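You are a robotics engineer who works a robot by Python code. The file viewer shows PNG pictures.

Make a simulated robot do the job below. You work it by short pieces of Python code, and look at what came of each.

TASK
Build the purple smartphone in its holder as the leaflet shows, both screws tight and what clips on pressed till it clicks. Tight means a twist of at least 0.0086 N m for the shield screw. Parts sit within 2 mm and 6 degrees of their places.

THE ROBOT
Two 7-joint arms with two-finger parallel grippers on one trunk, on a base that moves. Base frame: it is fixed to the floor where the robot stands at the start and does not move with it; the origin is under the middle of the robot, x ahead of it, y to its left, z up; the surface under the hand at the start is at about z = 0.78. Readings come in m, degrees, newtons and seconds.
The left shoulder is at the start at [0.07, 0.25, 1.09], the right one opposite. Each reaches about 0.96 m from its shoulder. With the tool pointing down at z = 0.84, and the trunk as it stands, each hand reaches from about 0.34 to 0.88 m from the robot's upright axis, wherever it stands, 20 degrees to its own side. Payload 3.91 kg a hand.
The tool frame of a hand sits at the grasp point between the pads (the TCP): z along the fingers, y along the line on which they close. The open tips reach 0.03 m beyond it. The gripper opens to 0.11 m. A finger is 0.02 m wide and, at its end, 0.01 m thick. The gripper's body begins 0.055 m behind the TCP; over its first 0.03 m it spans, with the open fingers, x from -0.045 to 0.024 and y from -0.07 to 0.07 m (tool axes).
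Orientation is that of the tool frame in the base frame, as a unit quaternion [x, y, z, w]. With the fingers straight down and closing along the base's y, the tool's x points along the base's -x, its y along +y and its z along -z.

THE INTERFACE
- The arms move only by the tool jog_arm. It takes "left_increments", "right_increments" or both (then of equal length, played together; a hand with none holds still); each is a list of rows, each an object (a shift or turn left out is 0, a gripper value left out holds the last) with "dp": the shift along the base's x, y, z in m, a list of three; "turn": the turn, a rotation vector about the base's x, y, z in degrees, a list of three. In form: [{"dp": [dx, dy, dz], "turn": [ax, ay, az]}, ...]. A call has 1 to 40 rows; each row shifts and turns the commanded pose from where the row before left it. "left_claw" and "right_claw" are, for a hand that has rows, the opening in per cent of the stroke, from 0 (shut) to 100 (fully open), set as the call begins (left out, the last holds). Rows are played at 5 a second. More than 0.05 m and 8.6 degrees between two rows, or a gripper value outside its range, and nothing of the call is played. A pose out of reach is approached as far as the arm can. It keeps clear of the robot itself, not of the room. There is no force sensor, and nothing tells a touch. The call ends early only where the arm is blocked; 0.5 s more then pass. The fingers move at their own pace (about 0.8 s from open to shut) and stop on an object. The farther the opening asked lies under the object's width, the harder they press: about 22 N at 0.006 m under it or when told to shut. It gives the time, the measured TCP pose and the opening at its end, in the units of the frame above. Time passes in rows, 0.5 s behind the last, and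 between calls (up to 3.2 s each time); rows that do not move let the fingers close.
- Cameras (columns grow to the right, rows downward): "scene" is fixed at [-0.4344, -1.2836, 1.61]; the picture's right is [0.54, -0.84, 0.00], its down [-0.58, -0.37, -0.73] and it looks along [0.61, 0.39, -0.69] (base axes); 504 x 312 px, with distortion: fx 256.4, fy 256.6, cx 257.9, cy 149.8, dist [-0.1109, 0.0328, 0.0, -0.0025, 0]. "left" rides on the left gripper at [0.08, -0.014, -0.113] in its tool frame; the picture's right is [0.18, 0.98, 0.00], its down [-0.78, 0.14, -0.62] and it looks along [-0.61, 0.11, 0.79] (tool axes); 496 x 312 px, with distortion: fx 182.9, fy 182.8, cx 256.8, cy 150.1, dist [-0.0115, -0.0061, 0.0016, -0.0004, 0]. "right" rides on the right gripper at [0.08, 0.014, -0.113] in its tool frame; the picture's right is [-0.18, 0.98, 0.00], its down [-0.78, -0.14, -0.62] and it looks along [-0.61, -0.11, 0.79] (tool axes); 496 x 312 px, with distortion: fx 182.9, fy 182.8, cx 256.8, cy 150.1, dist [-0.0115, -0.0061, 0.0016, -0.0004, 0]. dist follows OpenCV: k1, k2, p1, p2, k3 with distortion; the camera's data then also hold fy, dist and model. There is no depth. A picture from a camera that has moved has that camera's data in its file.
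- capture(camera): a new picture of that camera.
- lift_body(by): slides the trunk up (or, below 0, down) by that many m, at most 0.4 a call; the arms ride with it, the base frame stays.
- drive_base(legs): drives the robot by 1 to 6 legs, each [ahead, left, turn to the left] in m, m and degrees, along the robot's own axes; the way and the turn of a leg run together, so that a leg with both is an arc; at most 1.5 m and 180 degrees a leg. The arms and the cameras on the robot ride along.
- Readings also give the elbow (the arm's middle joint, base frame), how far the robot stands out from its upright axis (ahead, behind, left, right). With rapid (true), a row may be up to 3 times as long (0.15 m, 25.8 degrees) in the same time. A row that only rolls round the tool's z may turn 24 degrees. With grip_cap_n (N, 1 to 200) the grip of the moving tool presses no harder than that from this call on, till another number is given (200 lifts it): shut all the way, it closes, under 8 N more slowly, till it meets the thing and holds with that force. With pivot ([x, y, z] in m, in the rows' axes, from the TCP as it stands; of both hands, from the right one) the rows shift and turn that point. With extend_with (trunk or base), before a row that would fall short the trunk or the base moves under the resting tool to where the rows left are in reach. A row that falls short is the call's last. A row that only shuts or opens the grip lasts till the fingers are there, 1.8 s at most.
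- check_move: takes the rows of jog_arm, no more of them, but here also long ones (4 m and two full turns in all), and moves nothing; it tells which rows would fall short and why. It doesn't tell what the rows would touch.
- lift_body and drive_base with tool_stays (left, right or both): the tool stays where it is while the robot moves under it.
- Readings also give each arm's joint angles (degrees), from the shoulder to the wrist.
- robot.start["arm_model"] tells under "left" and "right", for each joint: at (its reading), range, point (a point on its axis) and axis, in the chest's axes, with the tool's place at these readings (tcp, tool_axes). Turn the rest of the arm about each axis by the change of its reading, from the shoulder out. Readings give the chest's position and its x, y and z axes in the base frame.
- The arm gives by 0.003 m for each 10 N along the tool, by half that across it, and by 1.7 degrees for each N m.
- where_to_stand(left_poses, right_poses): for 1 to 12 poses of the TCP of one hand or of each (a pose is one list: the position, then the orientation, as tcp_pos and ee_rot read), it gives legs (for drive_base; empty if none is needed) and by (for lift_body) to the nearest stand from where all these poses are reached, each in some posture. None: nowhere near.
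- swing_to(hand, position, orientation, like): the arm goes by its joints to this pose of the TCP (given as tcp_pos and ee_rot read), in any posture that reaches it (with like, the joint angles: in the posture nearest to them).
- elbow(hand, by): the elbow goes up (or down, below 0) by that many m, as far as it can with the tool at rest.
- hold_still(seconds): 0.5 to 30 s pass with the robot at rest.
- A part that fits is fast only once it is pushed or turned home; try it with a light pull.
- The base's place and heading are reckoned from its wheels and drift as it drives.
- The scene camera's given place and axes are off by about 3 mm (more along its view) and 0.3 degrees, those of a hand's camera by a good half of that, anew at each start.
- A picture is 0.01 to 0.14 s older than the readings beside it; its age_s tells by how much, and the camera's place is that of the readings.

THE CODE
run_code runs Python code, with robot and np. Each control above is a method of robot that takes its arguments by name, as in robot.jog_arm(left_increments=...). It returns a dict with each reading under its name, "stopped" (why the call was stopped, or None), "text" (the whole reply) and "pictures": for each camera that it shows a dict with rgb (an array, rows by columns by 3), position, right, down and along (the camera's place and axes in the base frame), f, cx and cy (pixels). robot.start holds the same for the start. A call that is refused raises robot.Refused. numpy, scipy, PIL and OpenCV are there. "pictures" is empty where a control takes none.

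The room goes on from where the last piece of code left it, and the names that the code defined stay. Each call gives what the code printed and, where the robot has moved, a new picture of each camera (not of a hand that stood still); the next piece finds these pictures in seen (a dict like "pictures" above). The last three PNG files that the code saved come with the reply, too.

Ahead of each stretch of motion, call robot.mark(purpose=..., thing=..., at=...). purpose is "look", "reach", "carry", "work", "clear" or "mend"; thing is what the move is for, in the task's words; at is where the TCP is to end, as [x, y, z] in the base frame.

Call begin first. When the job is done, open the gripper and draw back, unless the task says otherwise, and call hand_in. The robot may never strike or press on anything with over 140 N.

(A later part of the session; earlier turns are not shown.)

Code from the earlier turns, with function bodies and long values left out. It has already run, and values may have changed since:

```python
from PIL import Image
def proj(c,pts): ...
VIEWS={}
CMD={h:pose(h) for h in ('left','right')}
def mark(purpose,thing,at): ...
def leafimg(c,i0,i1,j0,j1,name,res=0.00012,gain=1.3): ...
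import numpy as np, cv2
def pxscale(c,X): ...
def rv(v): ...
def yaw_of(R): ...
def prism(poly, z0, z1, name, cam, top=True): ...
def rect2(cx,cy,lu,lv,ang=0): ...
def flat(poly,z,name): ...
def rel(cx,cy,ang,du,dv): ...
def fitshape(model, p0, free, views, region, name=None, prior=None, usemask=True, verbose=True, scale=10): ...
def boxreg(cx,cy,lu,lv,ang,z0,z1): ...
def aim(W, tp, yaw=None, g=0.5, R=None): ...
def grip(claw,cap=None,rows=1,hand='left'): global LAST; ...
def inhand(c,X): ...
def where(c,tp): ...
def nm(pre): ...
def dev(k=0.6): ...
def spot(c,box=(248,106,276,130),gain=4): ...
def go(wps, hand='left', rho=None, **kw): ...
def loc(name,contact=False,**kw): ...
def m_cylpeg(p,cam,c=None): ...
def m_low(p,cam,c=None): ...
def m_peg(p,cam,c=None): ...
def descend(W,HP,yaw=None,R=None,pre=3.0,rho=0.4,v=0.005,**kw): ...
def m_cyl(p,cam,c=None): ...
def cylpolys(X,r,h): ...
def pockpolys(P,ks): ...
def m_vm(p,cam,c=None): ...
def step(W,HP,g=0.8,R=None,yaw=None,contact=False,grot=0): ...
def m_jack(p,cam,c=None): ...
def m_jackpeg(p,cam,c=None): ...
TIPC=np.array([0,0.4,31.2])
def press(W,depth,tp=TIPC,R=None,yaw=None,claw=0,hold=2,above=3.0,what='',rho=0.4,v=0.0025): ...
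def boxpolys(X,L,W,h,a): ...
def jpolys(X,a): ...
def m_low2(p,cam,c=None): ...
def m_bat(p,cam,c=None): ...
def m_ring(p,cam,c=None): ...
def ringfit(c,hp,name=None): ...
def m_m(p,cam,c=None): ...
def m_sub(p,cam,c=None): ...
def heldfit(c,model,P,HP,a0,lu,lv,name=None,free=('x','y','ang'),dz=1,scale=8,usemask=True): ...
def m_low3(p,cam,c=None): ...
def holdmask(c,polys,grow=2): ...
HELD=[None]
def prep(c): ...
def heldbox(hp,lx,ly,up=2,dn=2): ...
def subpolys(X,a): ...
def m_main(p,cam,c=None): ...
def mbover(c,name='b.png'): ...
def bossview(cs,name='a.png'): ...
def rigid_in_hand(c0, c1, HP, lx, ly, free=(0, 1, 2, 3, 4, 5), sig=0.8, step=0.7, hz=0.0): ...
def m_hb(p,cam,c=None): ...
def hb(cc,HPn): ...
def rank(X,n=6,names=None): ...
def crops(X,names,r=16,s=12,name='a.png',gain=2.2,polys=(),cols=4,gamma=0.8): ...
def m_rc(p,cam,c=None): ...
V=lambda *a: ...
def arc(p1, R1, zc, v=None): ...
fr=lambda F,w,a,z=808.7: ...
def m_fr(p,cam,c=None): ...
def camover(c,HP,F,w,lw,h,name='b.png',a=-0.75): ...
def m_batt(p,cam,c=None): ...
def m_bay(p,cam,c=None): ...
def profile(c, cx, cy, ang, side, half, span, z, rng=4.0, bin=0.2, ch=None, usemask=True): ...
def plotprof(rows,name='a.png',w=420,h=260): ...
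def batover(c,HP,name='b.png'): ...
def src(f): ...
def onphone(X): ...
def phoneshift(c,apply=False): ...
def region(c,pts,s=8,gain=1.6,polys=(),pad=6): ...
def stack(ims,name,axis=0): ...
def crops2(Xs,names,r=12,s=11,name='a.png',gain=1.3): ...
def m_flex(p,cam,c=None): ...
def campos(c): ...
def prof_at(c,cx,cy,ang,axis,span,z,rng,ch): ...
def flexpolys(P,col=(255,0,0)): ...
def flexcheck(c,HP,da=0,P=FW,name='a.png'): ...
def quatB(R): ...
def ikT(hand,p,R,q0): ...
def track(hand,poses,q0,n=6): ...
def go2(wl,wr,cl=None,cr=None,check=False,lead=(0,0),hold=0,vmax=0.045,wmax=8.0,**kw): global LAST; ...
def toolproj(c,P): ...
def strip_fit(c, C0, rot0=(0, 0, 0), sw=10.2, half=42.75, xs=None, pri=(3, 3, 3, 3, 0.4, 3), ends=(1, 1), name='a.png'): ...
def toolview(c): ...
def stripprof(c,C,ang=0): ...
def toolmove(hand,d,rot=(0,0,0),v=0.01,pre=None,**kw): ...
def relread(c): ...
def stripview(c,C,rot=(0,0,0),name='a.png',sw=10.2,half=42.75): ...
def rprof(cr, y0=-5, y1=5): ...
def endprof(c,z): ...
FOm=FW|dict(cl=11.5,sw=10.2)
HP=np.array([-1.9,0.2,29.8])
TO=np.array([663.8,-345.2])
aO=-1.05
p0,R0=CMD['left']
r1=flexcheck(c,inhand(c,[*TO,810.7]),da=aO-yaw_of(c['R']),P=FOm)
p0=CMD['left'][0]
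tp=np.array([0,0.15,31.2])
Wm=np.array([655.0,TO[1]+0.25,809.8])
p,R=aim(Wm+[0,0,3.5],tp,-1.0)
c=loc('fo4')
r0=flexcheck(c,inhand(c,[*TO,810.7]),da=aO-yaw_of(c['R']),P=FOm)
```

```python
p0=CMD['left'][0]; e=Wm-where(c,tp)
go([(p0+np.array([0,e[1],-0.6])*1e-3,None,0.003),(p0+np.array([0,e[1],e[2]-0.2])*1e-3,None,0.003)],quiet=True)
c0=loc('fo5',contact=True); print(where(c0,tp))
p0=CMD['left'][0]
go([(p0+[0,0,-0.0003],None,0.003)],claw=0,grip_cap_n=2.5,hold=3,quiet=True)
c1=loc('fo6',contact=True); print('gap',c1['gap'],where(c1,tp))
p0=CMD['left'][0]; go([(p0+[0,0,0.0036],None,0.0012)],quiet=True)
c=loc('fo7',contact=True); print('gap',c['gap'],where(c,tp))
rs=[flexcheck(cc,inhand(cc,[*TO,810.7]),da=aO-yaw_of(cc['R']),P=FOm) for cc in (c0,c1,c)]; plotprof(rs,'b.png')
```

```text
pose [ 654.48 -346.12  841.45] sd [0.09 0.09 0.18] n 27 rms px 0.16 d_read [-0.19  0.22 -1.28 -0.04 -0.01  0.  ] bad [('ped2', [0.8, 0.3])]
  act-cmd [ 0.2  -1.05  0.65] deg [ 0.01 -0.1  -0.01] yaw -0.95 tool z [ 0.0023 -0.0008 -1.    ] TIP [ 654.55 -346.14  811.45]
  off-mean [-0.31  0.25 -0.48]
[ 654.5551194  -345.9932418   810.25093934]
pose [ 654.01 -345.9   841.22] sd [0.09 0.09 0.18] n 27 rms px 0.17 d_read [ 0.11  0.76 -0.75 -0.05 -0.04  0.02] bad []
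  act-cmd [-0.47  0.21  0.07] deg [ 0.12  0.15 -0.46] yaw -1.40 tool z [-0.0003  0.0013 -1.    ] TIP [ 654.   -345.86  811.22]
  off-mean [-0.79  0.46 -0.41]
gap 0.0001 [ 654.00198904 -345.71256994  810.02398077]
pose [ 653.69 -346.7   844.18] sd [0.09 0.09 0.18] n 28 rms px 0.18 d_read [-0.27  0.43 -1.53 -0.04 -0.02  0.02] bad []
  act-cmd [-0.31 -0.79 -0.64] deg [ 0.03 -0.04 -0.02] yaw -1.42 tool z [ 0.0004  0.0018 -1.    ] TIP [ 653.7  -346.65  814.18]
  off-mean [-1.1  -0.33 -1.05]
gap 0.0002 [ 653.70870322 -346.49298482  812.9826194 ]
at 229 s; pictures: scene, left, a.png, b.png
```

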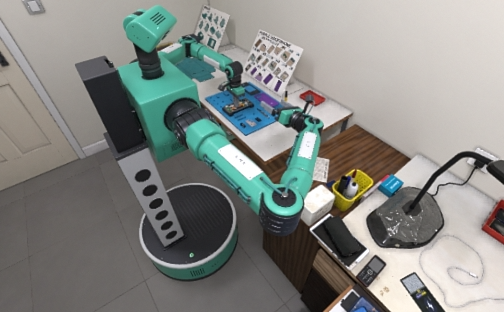

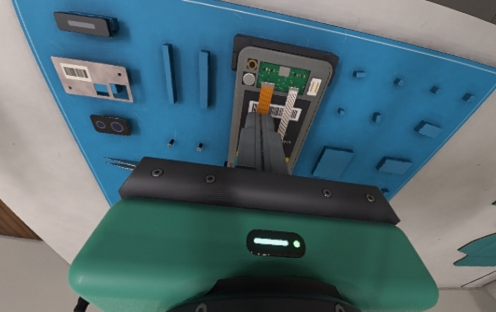

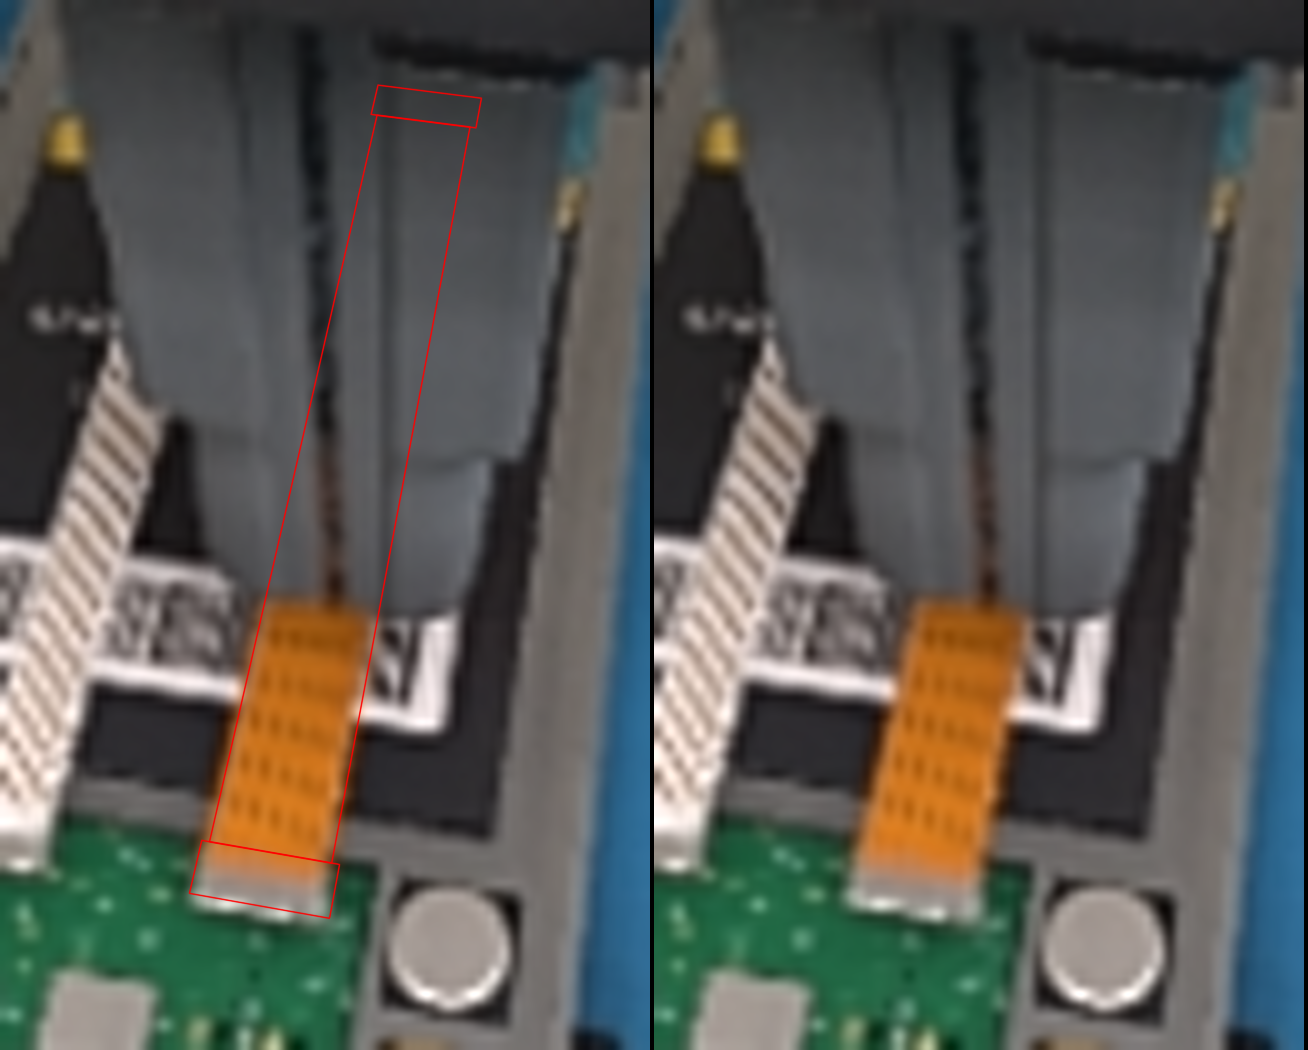

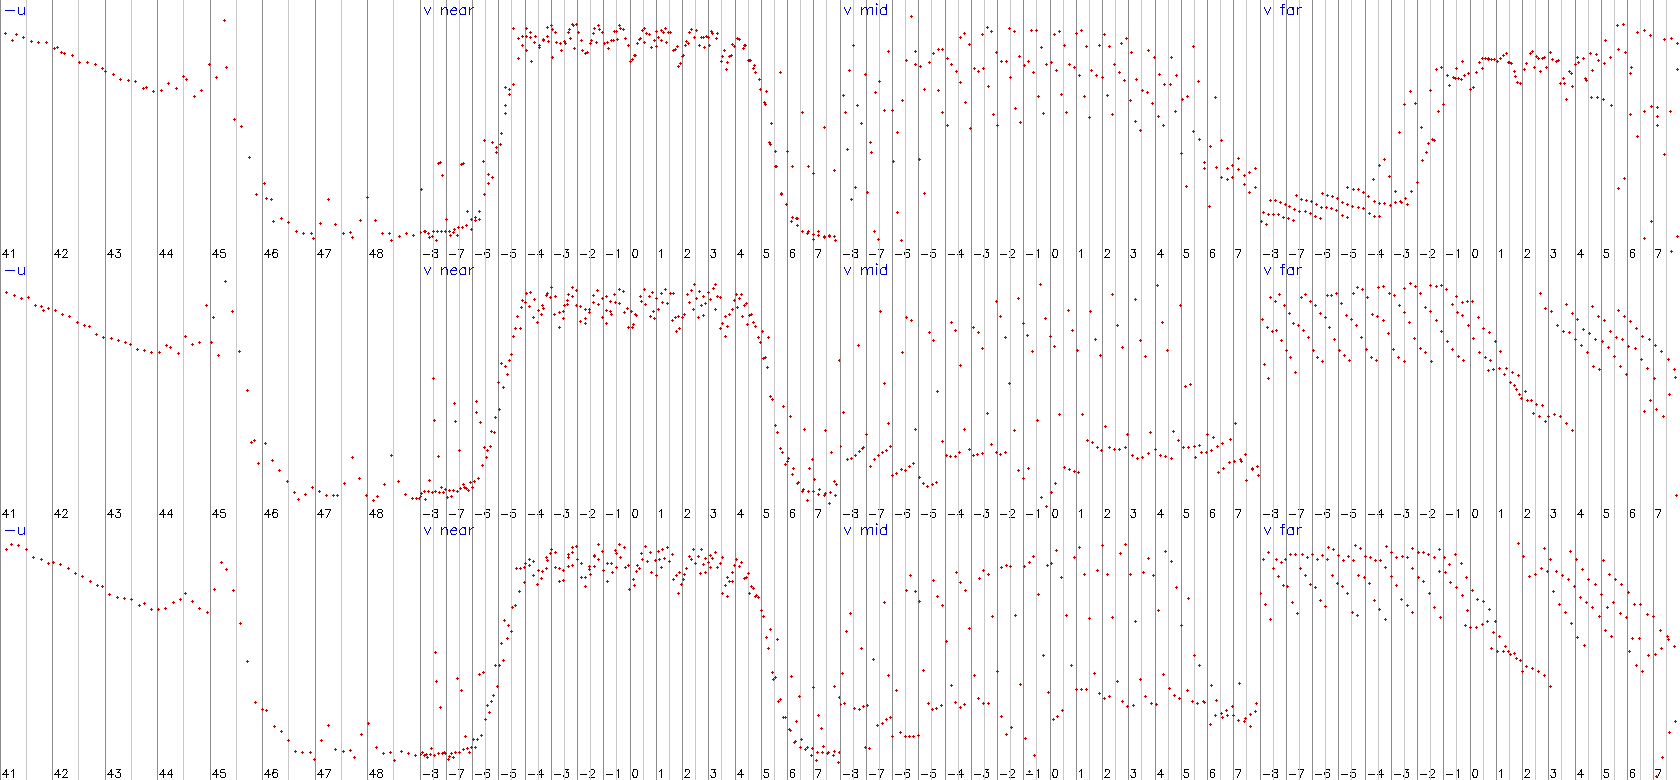

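```python
p0,R0=CMD['left']; e=Wm-where(c,tp); R1=rv([0,0,0.3])@R0
go([(p0+np.array([0,e[1]*0.8,-0.3])*1e-3,R1,0.003),(p0+np.array([0,e[1]*0.8,-0.4])*1e-3,None,0.003),(p0+np.array([0,e[1]*0.8,-4.7])*1e-3,None,0.003)],quiet=True,claw=12,grip_cap_n=200)
c0=loc('fo8',contact=True); print(where(c0,tp))
```

```text
pose [ 654.58 -345.44  840.51] sd [0.09 0.08 0.18] n 27 rms px 0.16 d_read [-0.15  1.13 -0.22 -0.03 -0.01  0.03] bad []
  act-cmd [0.89 0.02 1.03] deg [-0.01  0.07  0.18] yaw -0.95 tool z [-0.0008  0.0016 -1.    ] TIP [ 654.56 -345.39  810.51]
  off-mean [-0.21 -0.31 -0.02]
[ 654.55922569 -345.24219611  809.30783322]
at 230 s; pictures: scene, left
```

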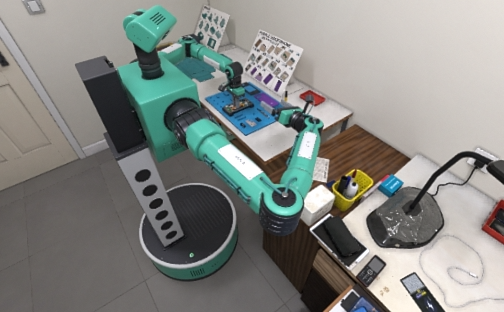

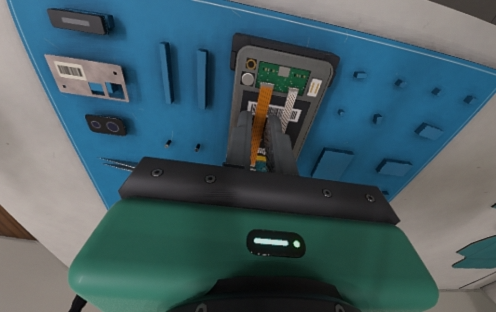

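```python
p0=CMD['left'][0]
go([(p0+[0,0,-0.0002],None,0.003)],claw=0,grip_cap_n=2.5,hold=3,quiet=True)
c1=loc('fo9',contact=True); print('gap',c1['gap'],where(c1,tp))
if c1['gap']>0.005:
    p0=CMD['left'][0]; go([(p0+[0,0,0.0036],None,0.0012)],quiet=True)
c=loc('fo10',contact=True); print('gap',c['gap'],where(c,tp))
rs=[flexcheck(cc,inhand(cc,[*TO,810.7]),da=aO-yaw_of(cc['R']),P=FOm) for cc in (c0,c1,c)]; plotprof(rs,'b.png')
```

```text
pose [ 654.86 -344.9   840.61] sd [0.09 0.08 0.18] n 28 rms px 0.15 d_read [-0.31  1.2  -0.42 -0.04  0.   -0.04] bad []
  act-cmd [0.27 0.54 0.31] deg [-0.13 -0.16  0.01] yaw -0.93 tool z [ 0.002  -0.0006 -1.    ] TIP [ 654.92 -344.92  810.61]
  off-mean [0.06 0.23 0.28]
gap 0.0096 [ 654.92163852 -344.77152503  809.41404258]
pose [ 655.19 -344.89  843.77] sd [0.11 0.11 0.24] n 27 rms px 0.19 d_read [-0.94  0.25  0.13 -0.14  0.04 -0.12] bad []
  act-cmd [ 0.34  0.01 -0.45] deg [ 0.02  0.05 -0.14] yaw -1.07 tool z [ 0.0012 -0.0004 -1.    ] TIP [ 655.23 -344.9   813.77]
  off-mean [ 0.4   0.24 -0.16]
gap 0.0 [ 655.2331055  -344.75284412  812.56793956]
at 232 s; pictures: scene, left, a.png, b.png
```

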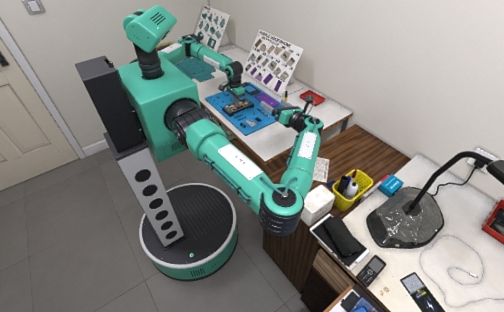

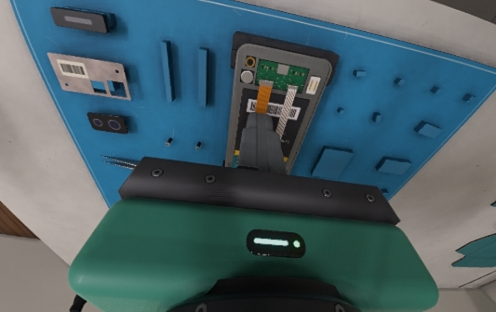

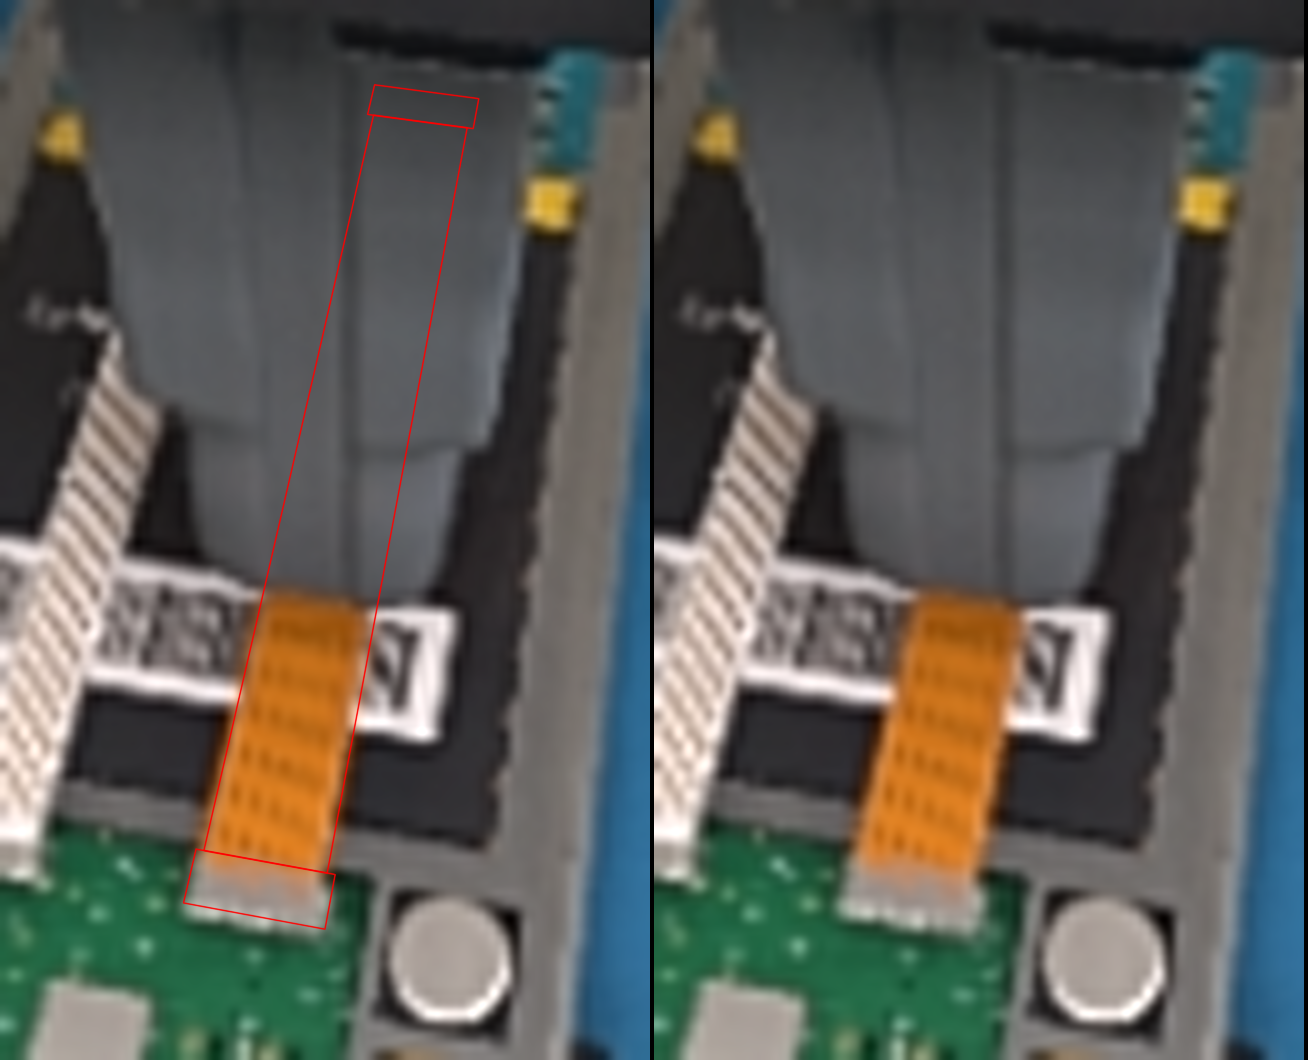

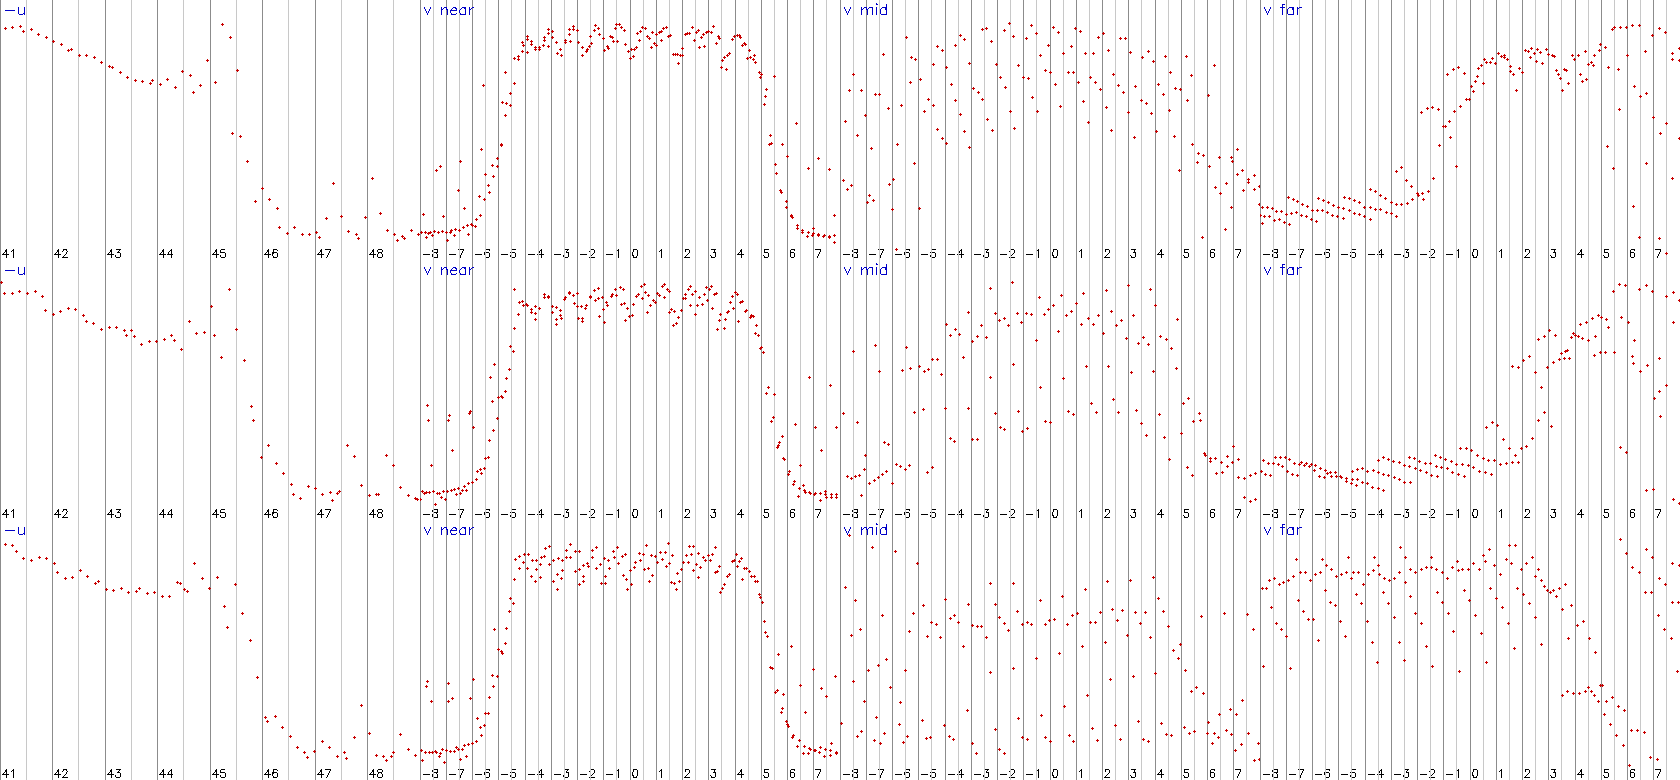

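```python
print(rank([601,-487,797],12))
ks=['fw1','d_67' if 'd_67' in VIEWS else 'fw2','fo3','fo10','f1','f2']
ks=[k for k in ks if k in VIEWS]
crops([601,-487,795],['fw1','fw2','fo3','fo10'],r=38,s=8,name='a.png',gain=2.6,cols=2)
leafimg(VIEWS['leaf3'],0,2,2,3,'b.png',res=0.00009)
leafimg(VIEWS['leaf1'],3,4,1,2,'c.png',res=0.00006,gain=1.6)
```

```text
[(np.float64(1.4524222669464824), 'fo8', -1), (np.float64(1.451695880799985), 'fo9', -1), (np.float64(1.4434174907156683), 'fo5', -1), (np.float64(1.4344094183676896), 'fo6', -1), (np.float64(1.4290493938634985), 'fo10', -1), (np.float64(1.425315527879145), 'fo4', -1), (np.float64(1.4124666028195147), 'fo7', -1), (np.float64(1.3008434615328732), 'd_65', -1), (np.float64(1.2956012410352689), 'fw2', -1), (np.float64(1.2315666999692716), 'fw1', -1), (np.float64(1.2150063562040005), 'press_76', -1), (np.float64(1.2150063562040005), 'fo3', -1)]
at 232 s; pictures: a.png, b.png, c.png
```

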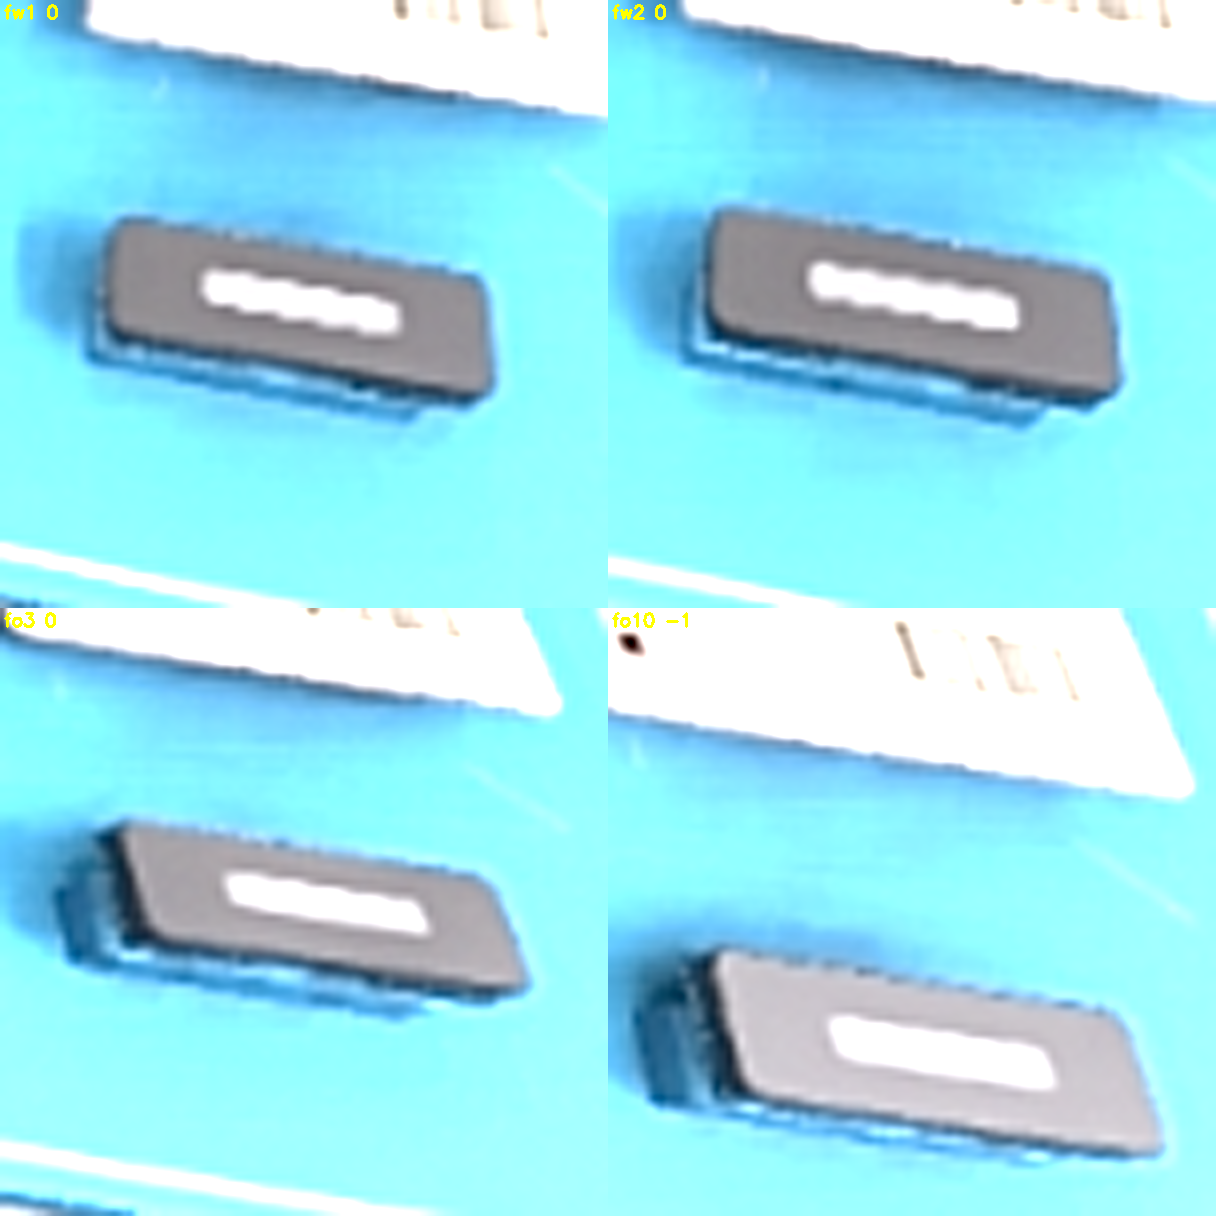

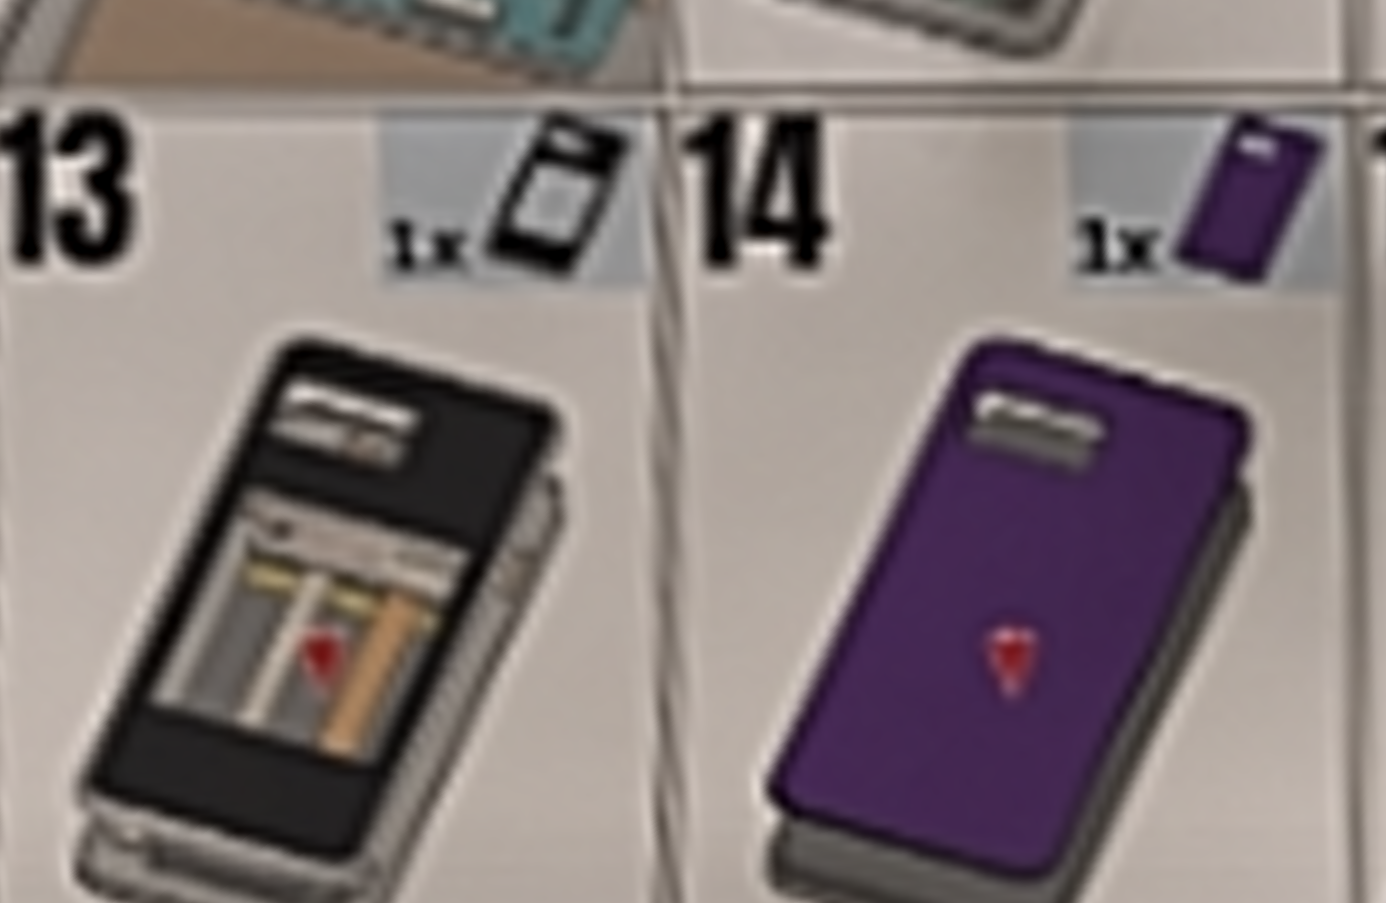

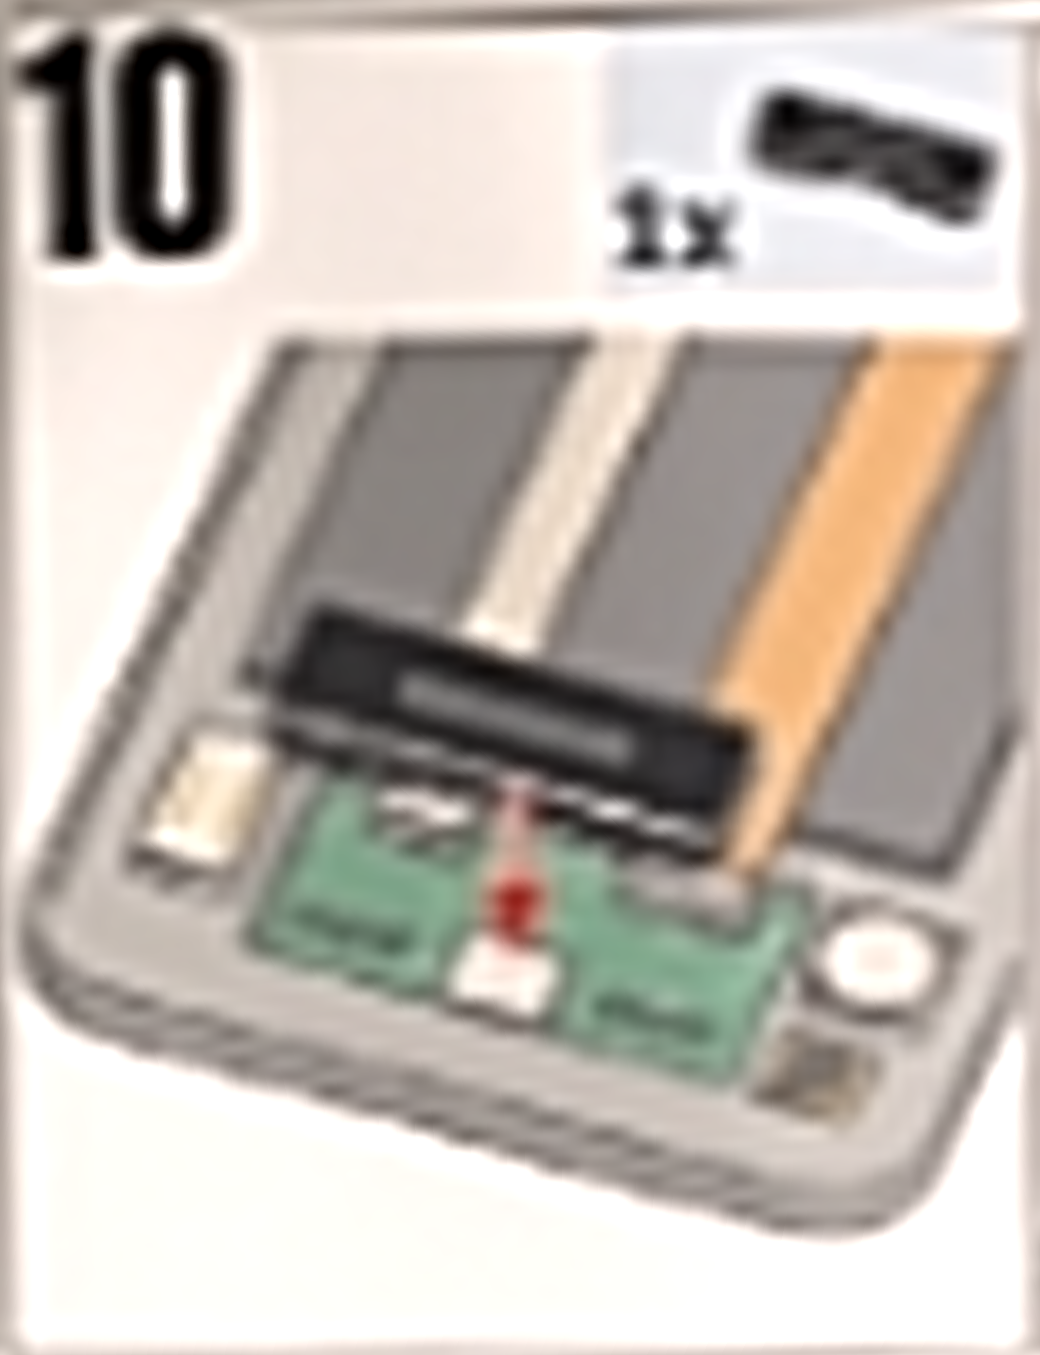

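```python
def allviews(X,m=10):
    out=[]
    for k,c in VIEWS.items():
        if c.get('cam') not in('left','right'): continue
        uv=proj(c,np.array(X)*1e-3)
        if m<uv[0]<496-m and m<uv[1]<312-m:
            if 'mask' in c and c['mask'][int(uv[1]),int(uv[0])]: continue
            out.append((k,np.round(np.array(c['position'])*1e3).astype(int).tolist(),round(float(np.sqrt(abs(np.linalg.det(pxscale(c,np.array(X)*1e-3))))),2)))
    return out
for o_ in allviews([601,-487,796]): print(o_,end=' ')
```

```text
('L0', [601, -549, 1242], 0.55) ('fw1', [550, -445, 954], 1.23) ('d_65', [549, -445, 941], 1.29) ('fw2', [548, -445, 942], 1.29) ('press_71', [541, -338, 957], 1.2) ('fw5', [580, -337, 961], 1.4) ('s_72', [580, -337, 956], 1.44) ('fw6', [579, -337, 956], 1.44) ('fw7', [579, -337, 956], 1.43) ('fw8', [580, -337, 958], 1.43) ('R6', [651, -333, 956], 0.69) ('R7', [655, -333, 933], 0.72) ('R8', [651, -335, 932], 0.73) ('R9', [652, -335, 931], 0.73) ('ho1', [551, -213, 1092], 0.51) ('ho2', [546, -247, 1088], 0.58) ('ho3', [546, -255, 1090], 0.59) ('ho4', [546, -260, 1090], 0.6) ('ho5', [547, -261, 1090], 0.61) ('ho6', [547, -261, 1091], 0.61) ('ho7', [547, -260, 1092], 0.6) ('ho8', [546, -260, 1089], 0.61) ('ho9', [546, -261, 1089], 0.61) ('R18', [652, -618, 1119], 0.65) ('fo1', [581, -362, 966], 1.42) ('s_74', [581, -360, 956], 1.49) ('fo2', [581, -361, 961], 1.46) ('press_76', [541, -359, 956], 1.21) ('fo3', [541, -359, 956], 1.21) ('fo4', [574, -358, 958], 1.42) ('fo5', [574, -361, 956], 1.44) ('fo6', [573, -360, 956], 1.43) ('fo7', [573, -361, 959], 1.41) ('fo8', [574, -360, 956], 1.45) ('fo9', [574, -360, 955], 1.44) ('fo10', [574, -359, 959], 1.42)
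at 232 s; pictures: none, as the robot has not moved
```

```python
import inspect
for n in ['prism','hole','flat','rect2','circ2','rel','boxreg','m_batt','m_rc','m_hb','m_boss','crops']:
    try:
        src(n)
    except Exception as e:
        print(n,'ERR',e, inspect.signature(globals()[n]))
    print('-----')
print(rank([601,-487,797],8))
ims=[region(VIEWS[k],[[590,-510,797],[612,-510,797],[590,-464,797],[612,-464,797]],s=12,gain=2.2) for _,k,_ in rank([601,-487,797],4)]
stack(ims,'a.png')
leafimg(VIEWS['leaf1'],0,5,1,2,'b.png',res=0.00015)
leafimg(VIEWS['leaf3'],0,5,2,3,'c.png',res=0.00015)
```

```text
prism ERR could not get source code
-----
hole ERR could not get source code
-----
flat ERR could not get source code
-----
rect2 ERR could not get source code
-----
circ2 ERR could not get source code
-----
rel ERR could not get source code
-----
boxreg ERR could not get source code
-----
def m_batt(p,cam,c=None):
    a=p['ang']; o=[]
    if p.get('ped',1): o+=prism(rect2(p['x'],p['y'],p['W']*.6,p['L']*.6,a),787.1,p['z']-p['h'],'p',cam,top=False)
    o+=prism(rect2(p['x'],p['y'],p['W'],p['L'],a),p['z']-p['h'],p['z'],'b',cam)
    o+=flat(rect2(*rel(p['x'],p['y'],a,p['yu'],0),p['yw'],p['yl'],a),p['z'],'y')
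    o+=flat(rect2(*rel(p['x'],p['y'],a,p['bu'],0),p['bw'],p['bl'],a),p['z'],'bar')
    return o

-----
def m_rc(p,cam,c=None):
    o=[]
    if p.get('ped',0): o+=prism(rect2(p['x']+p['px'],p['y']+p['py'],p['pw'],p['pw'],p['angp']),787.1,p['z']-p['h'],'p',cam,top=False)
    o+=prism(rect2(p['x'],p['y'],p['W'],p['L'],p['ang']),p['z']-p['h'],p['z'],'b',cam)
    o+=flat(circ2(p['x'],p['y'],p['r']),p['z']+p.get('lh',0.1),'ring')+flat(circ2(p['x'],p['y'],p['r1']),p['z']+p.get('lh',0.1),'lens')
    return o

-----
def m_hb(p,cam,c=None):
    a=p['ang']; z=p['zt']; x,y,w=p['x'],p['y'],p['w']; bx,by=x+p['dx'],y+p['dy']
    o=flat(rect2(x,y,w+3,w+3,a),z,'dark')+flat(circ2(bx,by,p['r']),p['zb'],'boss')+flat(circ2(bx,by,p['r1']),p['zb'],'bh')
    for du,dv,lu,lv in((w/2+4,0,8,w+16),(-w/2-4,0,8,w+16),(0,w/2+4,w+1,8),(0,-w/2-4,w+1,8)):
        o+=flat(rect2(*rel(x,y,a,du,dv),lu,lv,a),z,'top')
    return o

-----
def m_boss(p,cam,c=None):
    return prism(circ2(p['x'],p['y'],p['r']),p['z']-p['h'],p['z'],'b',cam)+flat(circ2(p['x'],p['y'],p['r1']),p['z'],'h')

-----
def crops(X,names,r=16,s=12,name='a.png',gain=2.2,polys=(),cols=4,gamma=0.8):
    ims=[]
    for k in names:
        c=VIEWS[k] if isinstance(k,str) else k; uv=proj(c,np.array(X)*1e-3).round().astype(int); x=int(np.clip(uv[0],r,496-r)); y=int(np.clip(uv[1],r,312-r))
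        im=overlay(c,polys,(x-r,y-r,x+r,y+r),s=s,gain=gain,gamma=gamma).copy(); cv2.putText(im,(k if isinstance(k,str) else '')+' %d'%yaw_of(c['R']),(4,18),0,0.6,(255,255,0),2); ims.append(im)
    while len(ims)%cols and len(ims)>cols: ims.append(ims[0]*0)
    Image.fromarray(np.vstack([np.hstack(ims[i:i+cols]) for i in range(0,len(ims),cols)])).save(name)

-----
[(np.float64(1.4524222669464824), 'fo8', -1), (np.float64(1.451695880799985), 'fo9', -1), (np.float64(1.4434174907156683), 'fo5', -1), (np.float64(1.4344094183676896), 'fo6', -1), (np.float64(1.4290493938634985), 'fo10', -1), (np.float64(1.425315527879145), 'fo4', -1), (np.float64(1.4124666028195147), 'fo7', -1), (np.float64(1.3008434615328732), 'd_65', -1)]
at 232 s; pictures: none, as the robot has not moved
```

View a.png

```text
The path a.png is not an absolute path, it should start with `/`. Maybe you meant /a.png?
```

```python
import os
print(os.getcwd(), [ (f,os.path.getsize(f)) for f in os.listdir('.') if f.endswith('.png')][:20])
ims=[region(VIEWS[k],[[590,-510,797],[612,-510,797],[590,-464,797],[612,-464,797]],s=12,gain=2.2) for k in ['fo8','fw1']]
stack(ims,'a.png')
```

```text
/workdir/runs/start0 [('leaf2.png', 1127135), ('t.png', 114742), ('a.png', 1009559), ('leaf1.png', 1215009), ('c.png', 737578), ('leaf3.png', 1124986), ('b.png', 869092)]
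at 232 s; pictures: a.png
```

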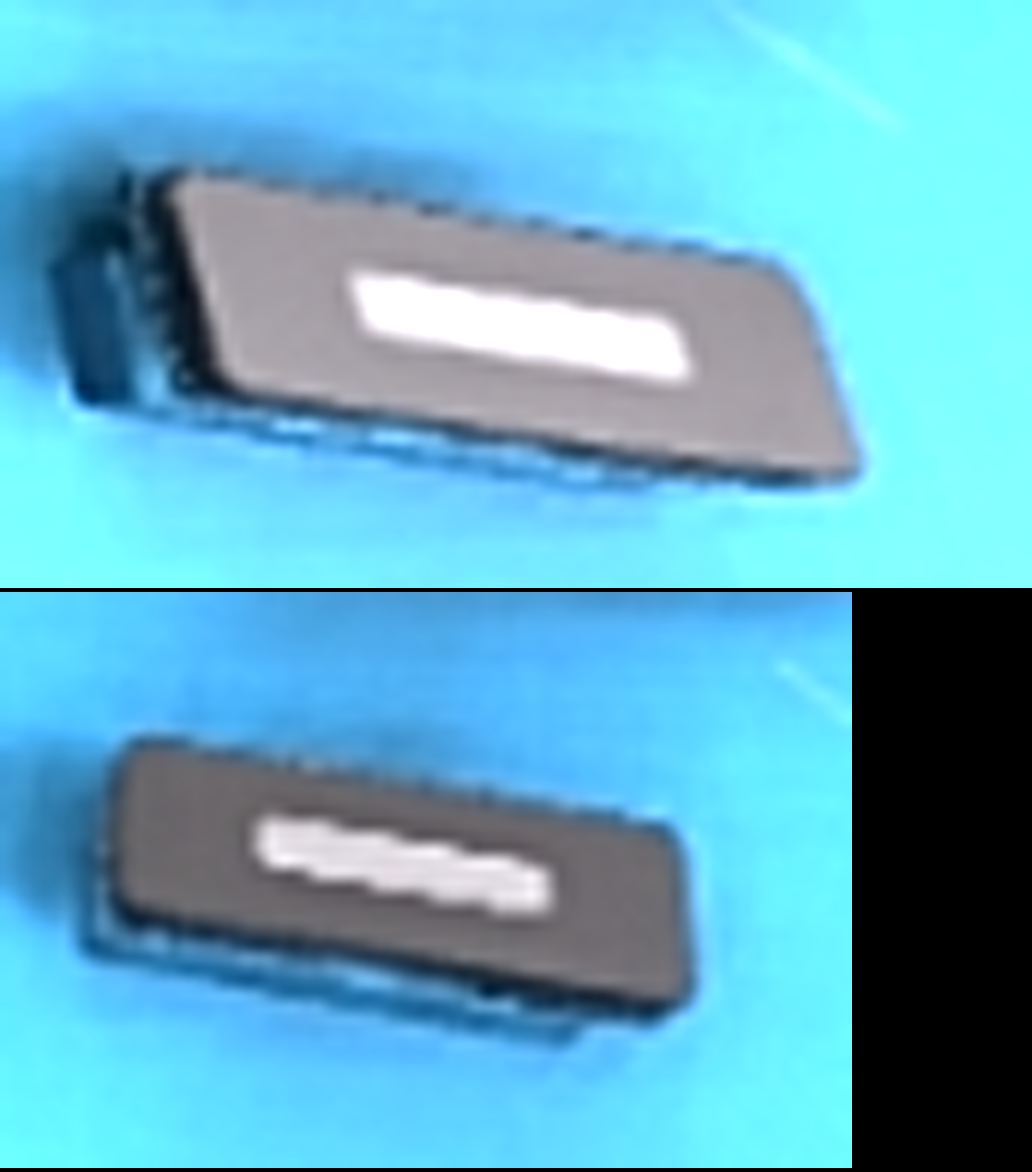

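View /workdir/runs/start0/b.png

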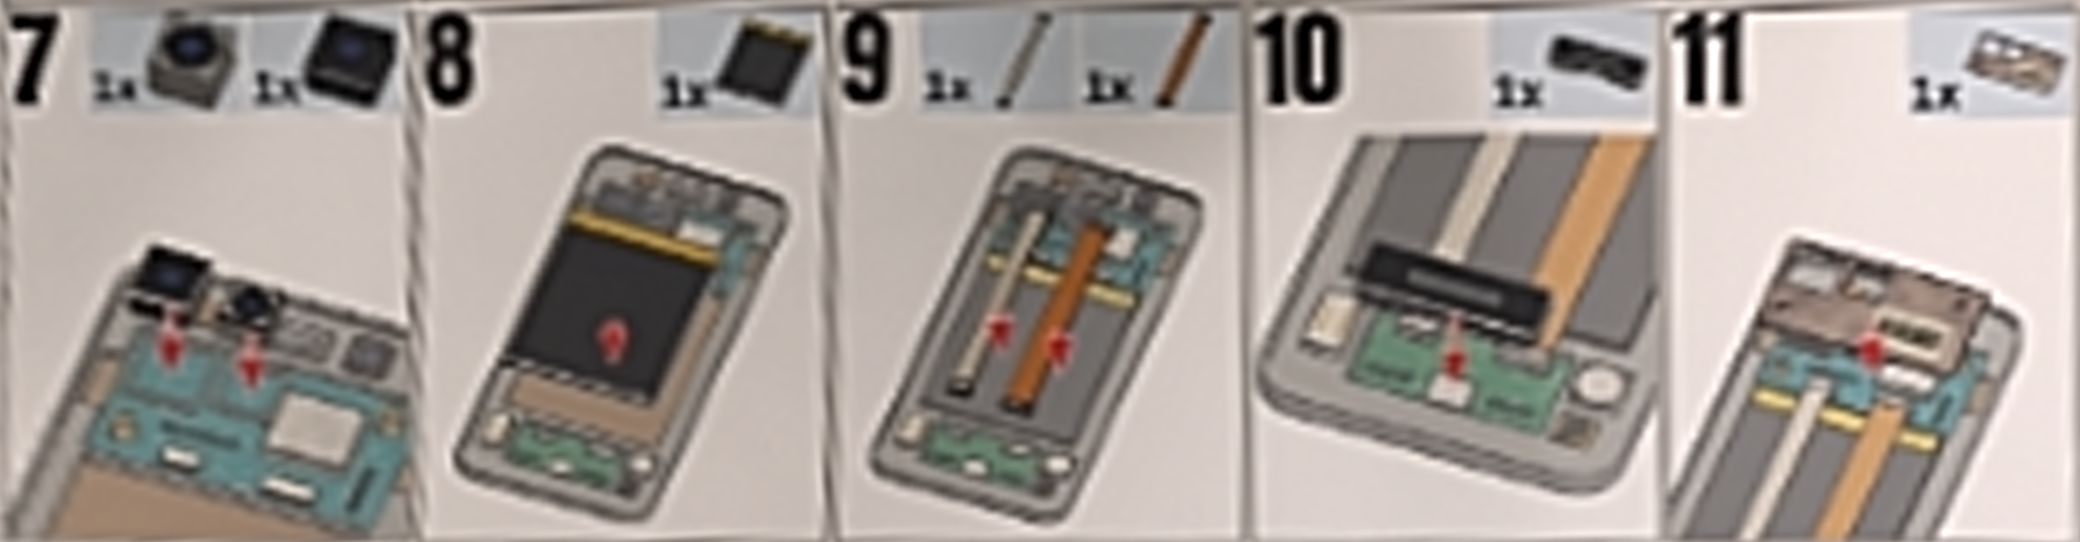

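View /workdir/runs/start0/c.png

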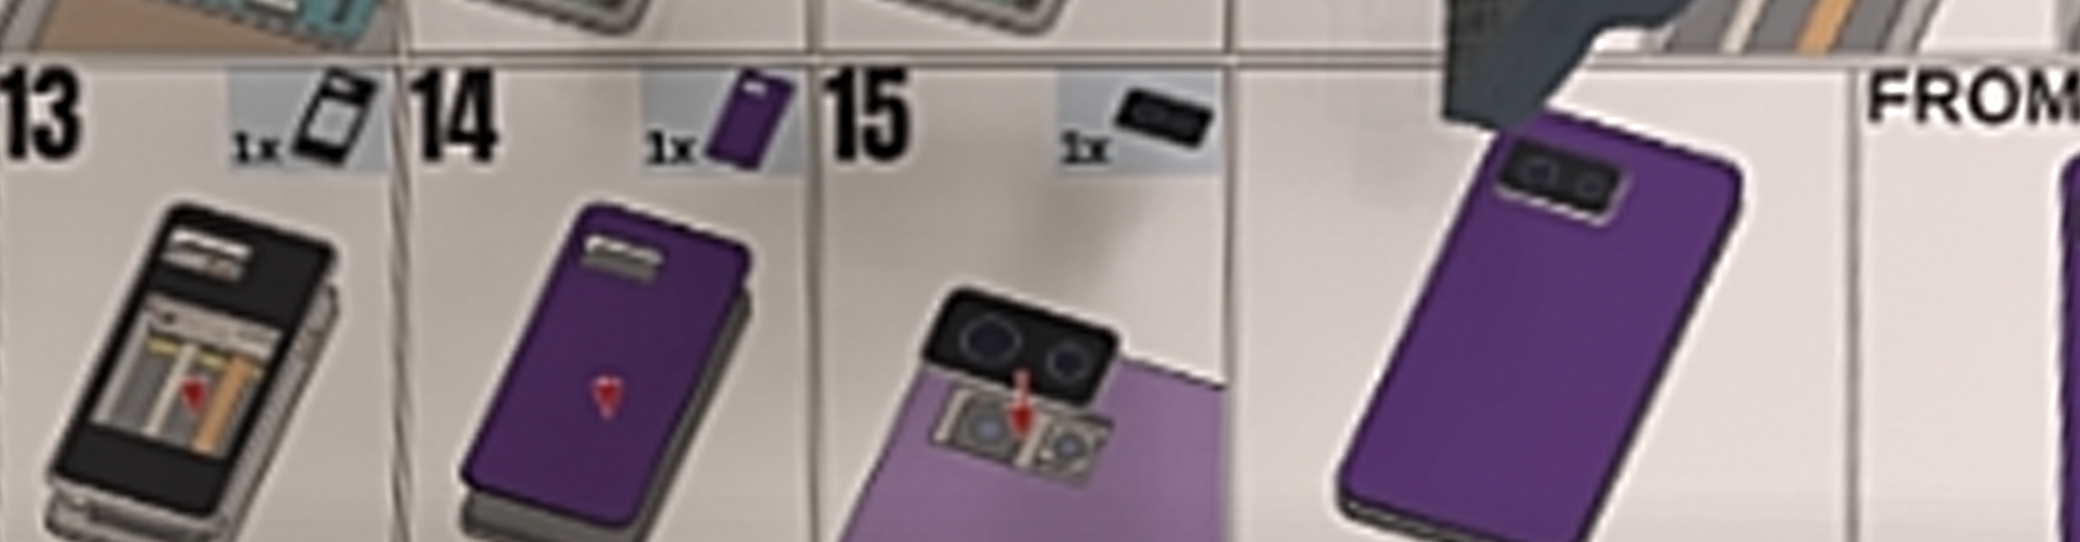

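```python
def m_spk(p,cam,c=None):
    a=p['ang']; o=[]
    if p.get('ped',1): o+=prism(rect2(*rel(p['x'],p['y'],a,p['px'],p['py']),p['pw'],p['pl'],a),787.1,p['z']-p['h'],'p',cam,top=True)
    o+=prism(rect2(p['x'],p['y'],p['W'],p['L'],a),p['z']-p['h'],p['z'],'b',cam)
    o+=flat(rect2(*rel(p['x'],p['y'],a,p['gu'],p['gv']),p['gw'],p['gl'],a),p['z'],'g')
    return o
print(rank([601,-487,797],30))
P=dict(x=601,y=-487,z=797,ang=0,W=12.5,L=37,h=3,px=0,py=0,pw=9,pl=30,gu=0,gv=0,gw=3.5,gl=18,ped=1)
vs=V('fo8','fw1','fw2','d_65','fo1')
SP=fitshape(m_spk,P,['x','y','z','ang','W','L','h','pw','pl','gu','gv','gw','gl'],vs,boxreg(601,-487,18,44,0,787,798),'a.png')
```

```text
[(np.float64(1.4524222669464824), 'fo8', -1), (np.float64(1.451695880799985), 'fo9', -1), (np.float64(1.4434174907156683), 'fo5', -1), (np.float64(1.4344094183676896), 'fo6', -1), (np.float64(1.4290493938634985), 'fo10', -1), (np.float64(1.425315527879145), 'fo4', -1), (np.float64(1.4124666028195147), 'fo7', -1), (np.float64(1.3008434615328732), 'd_65', -1), (np.float64(1.2956012410352689), 'fw2', -1), (np.float64(1.2315666999692716), 'fw1', -1), (np.float64(1.2150063562040005), 'press_76', -1), (np.float64(1.2150063562040005), 'fo3', -1), (np.float64(1.2040402834654154), 'press_71', -1), (np.float64(0.6077904209845227), 'ho5', -1), (np.float64(0.6073925327930826), 'ho9', 0), (np.float64(0.6058043214961162), 'ho6', 0), (np.float64(0.605404000454138), 'ho8', -1), (np.float64(0.6045941365092333), 'ho4', 0), (np.float64(0.6032538791539089), 'ho7', 0), (np.float64(0.5939550751394466), 'ho3', 0), (np.float64(0.5752245536962616), 'ho2', 0), (np.float64(0.5537984023170157), 'L0', 0), (np.float64(0.5134525826492383), 'ho1', 0)]
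x=599.85(0.02) y=-486.14(0.03) z=799.58(0.04) ang=-0.66(0.05) W=11.52(0.03) L=37.28(0.04) h=6.63(0.11) pw=12.86(0.06) pl=36.17(0.08) gu=-0.15(0.02) gv=-0.11(0.04) gw=3.22(0.03) gl=18.88(0.06) rms 4.8
at 232 s; pictures: none, as the robot has not moved
```

```python
import time
print([ (f,os.path.getsize(f),round(time.time()-os.path.getmtime(f)),Image.open(f).size) for f in os.listdir('.') if f.endswith('.png')][:20])
```

```text
[('leaf2.png', 1127135, 1960, (1587, 998)), ('t.png', 114742, 3022, (340, 640)), ('a.png', 1481448, 11, (3900, 940)), ('leaf1.png', 1215009, 1961, (1587, 998)), ('c.png', 737578, 61, (2080, 542)), ('leaf3.png', 1124986, 1960, (1587, 998)), ('b.png', 869092, 62, (2080, 542))]
at 232 s; pictures: none, as the robot has not moved
```

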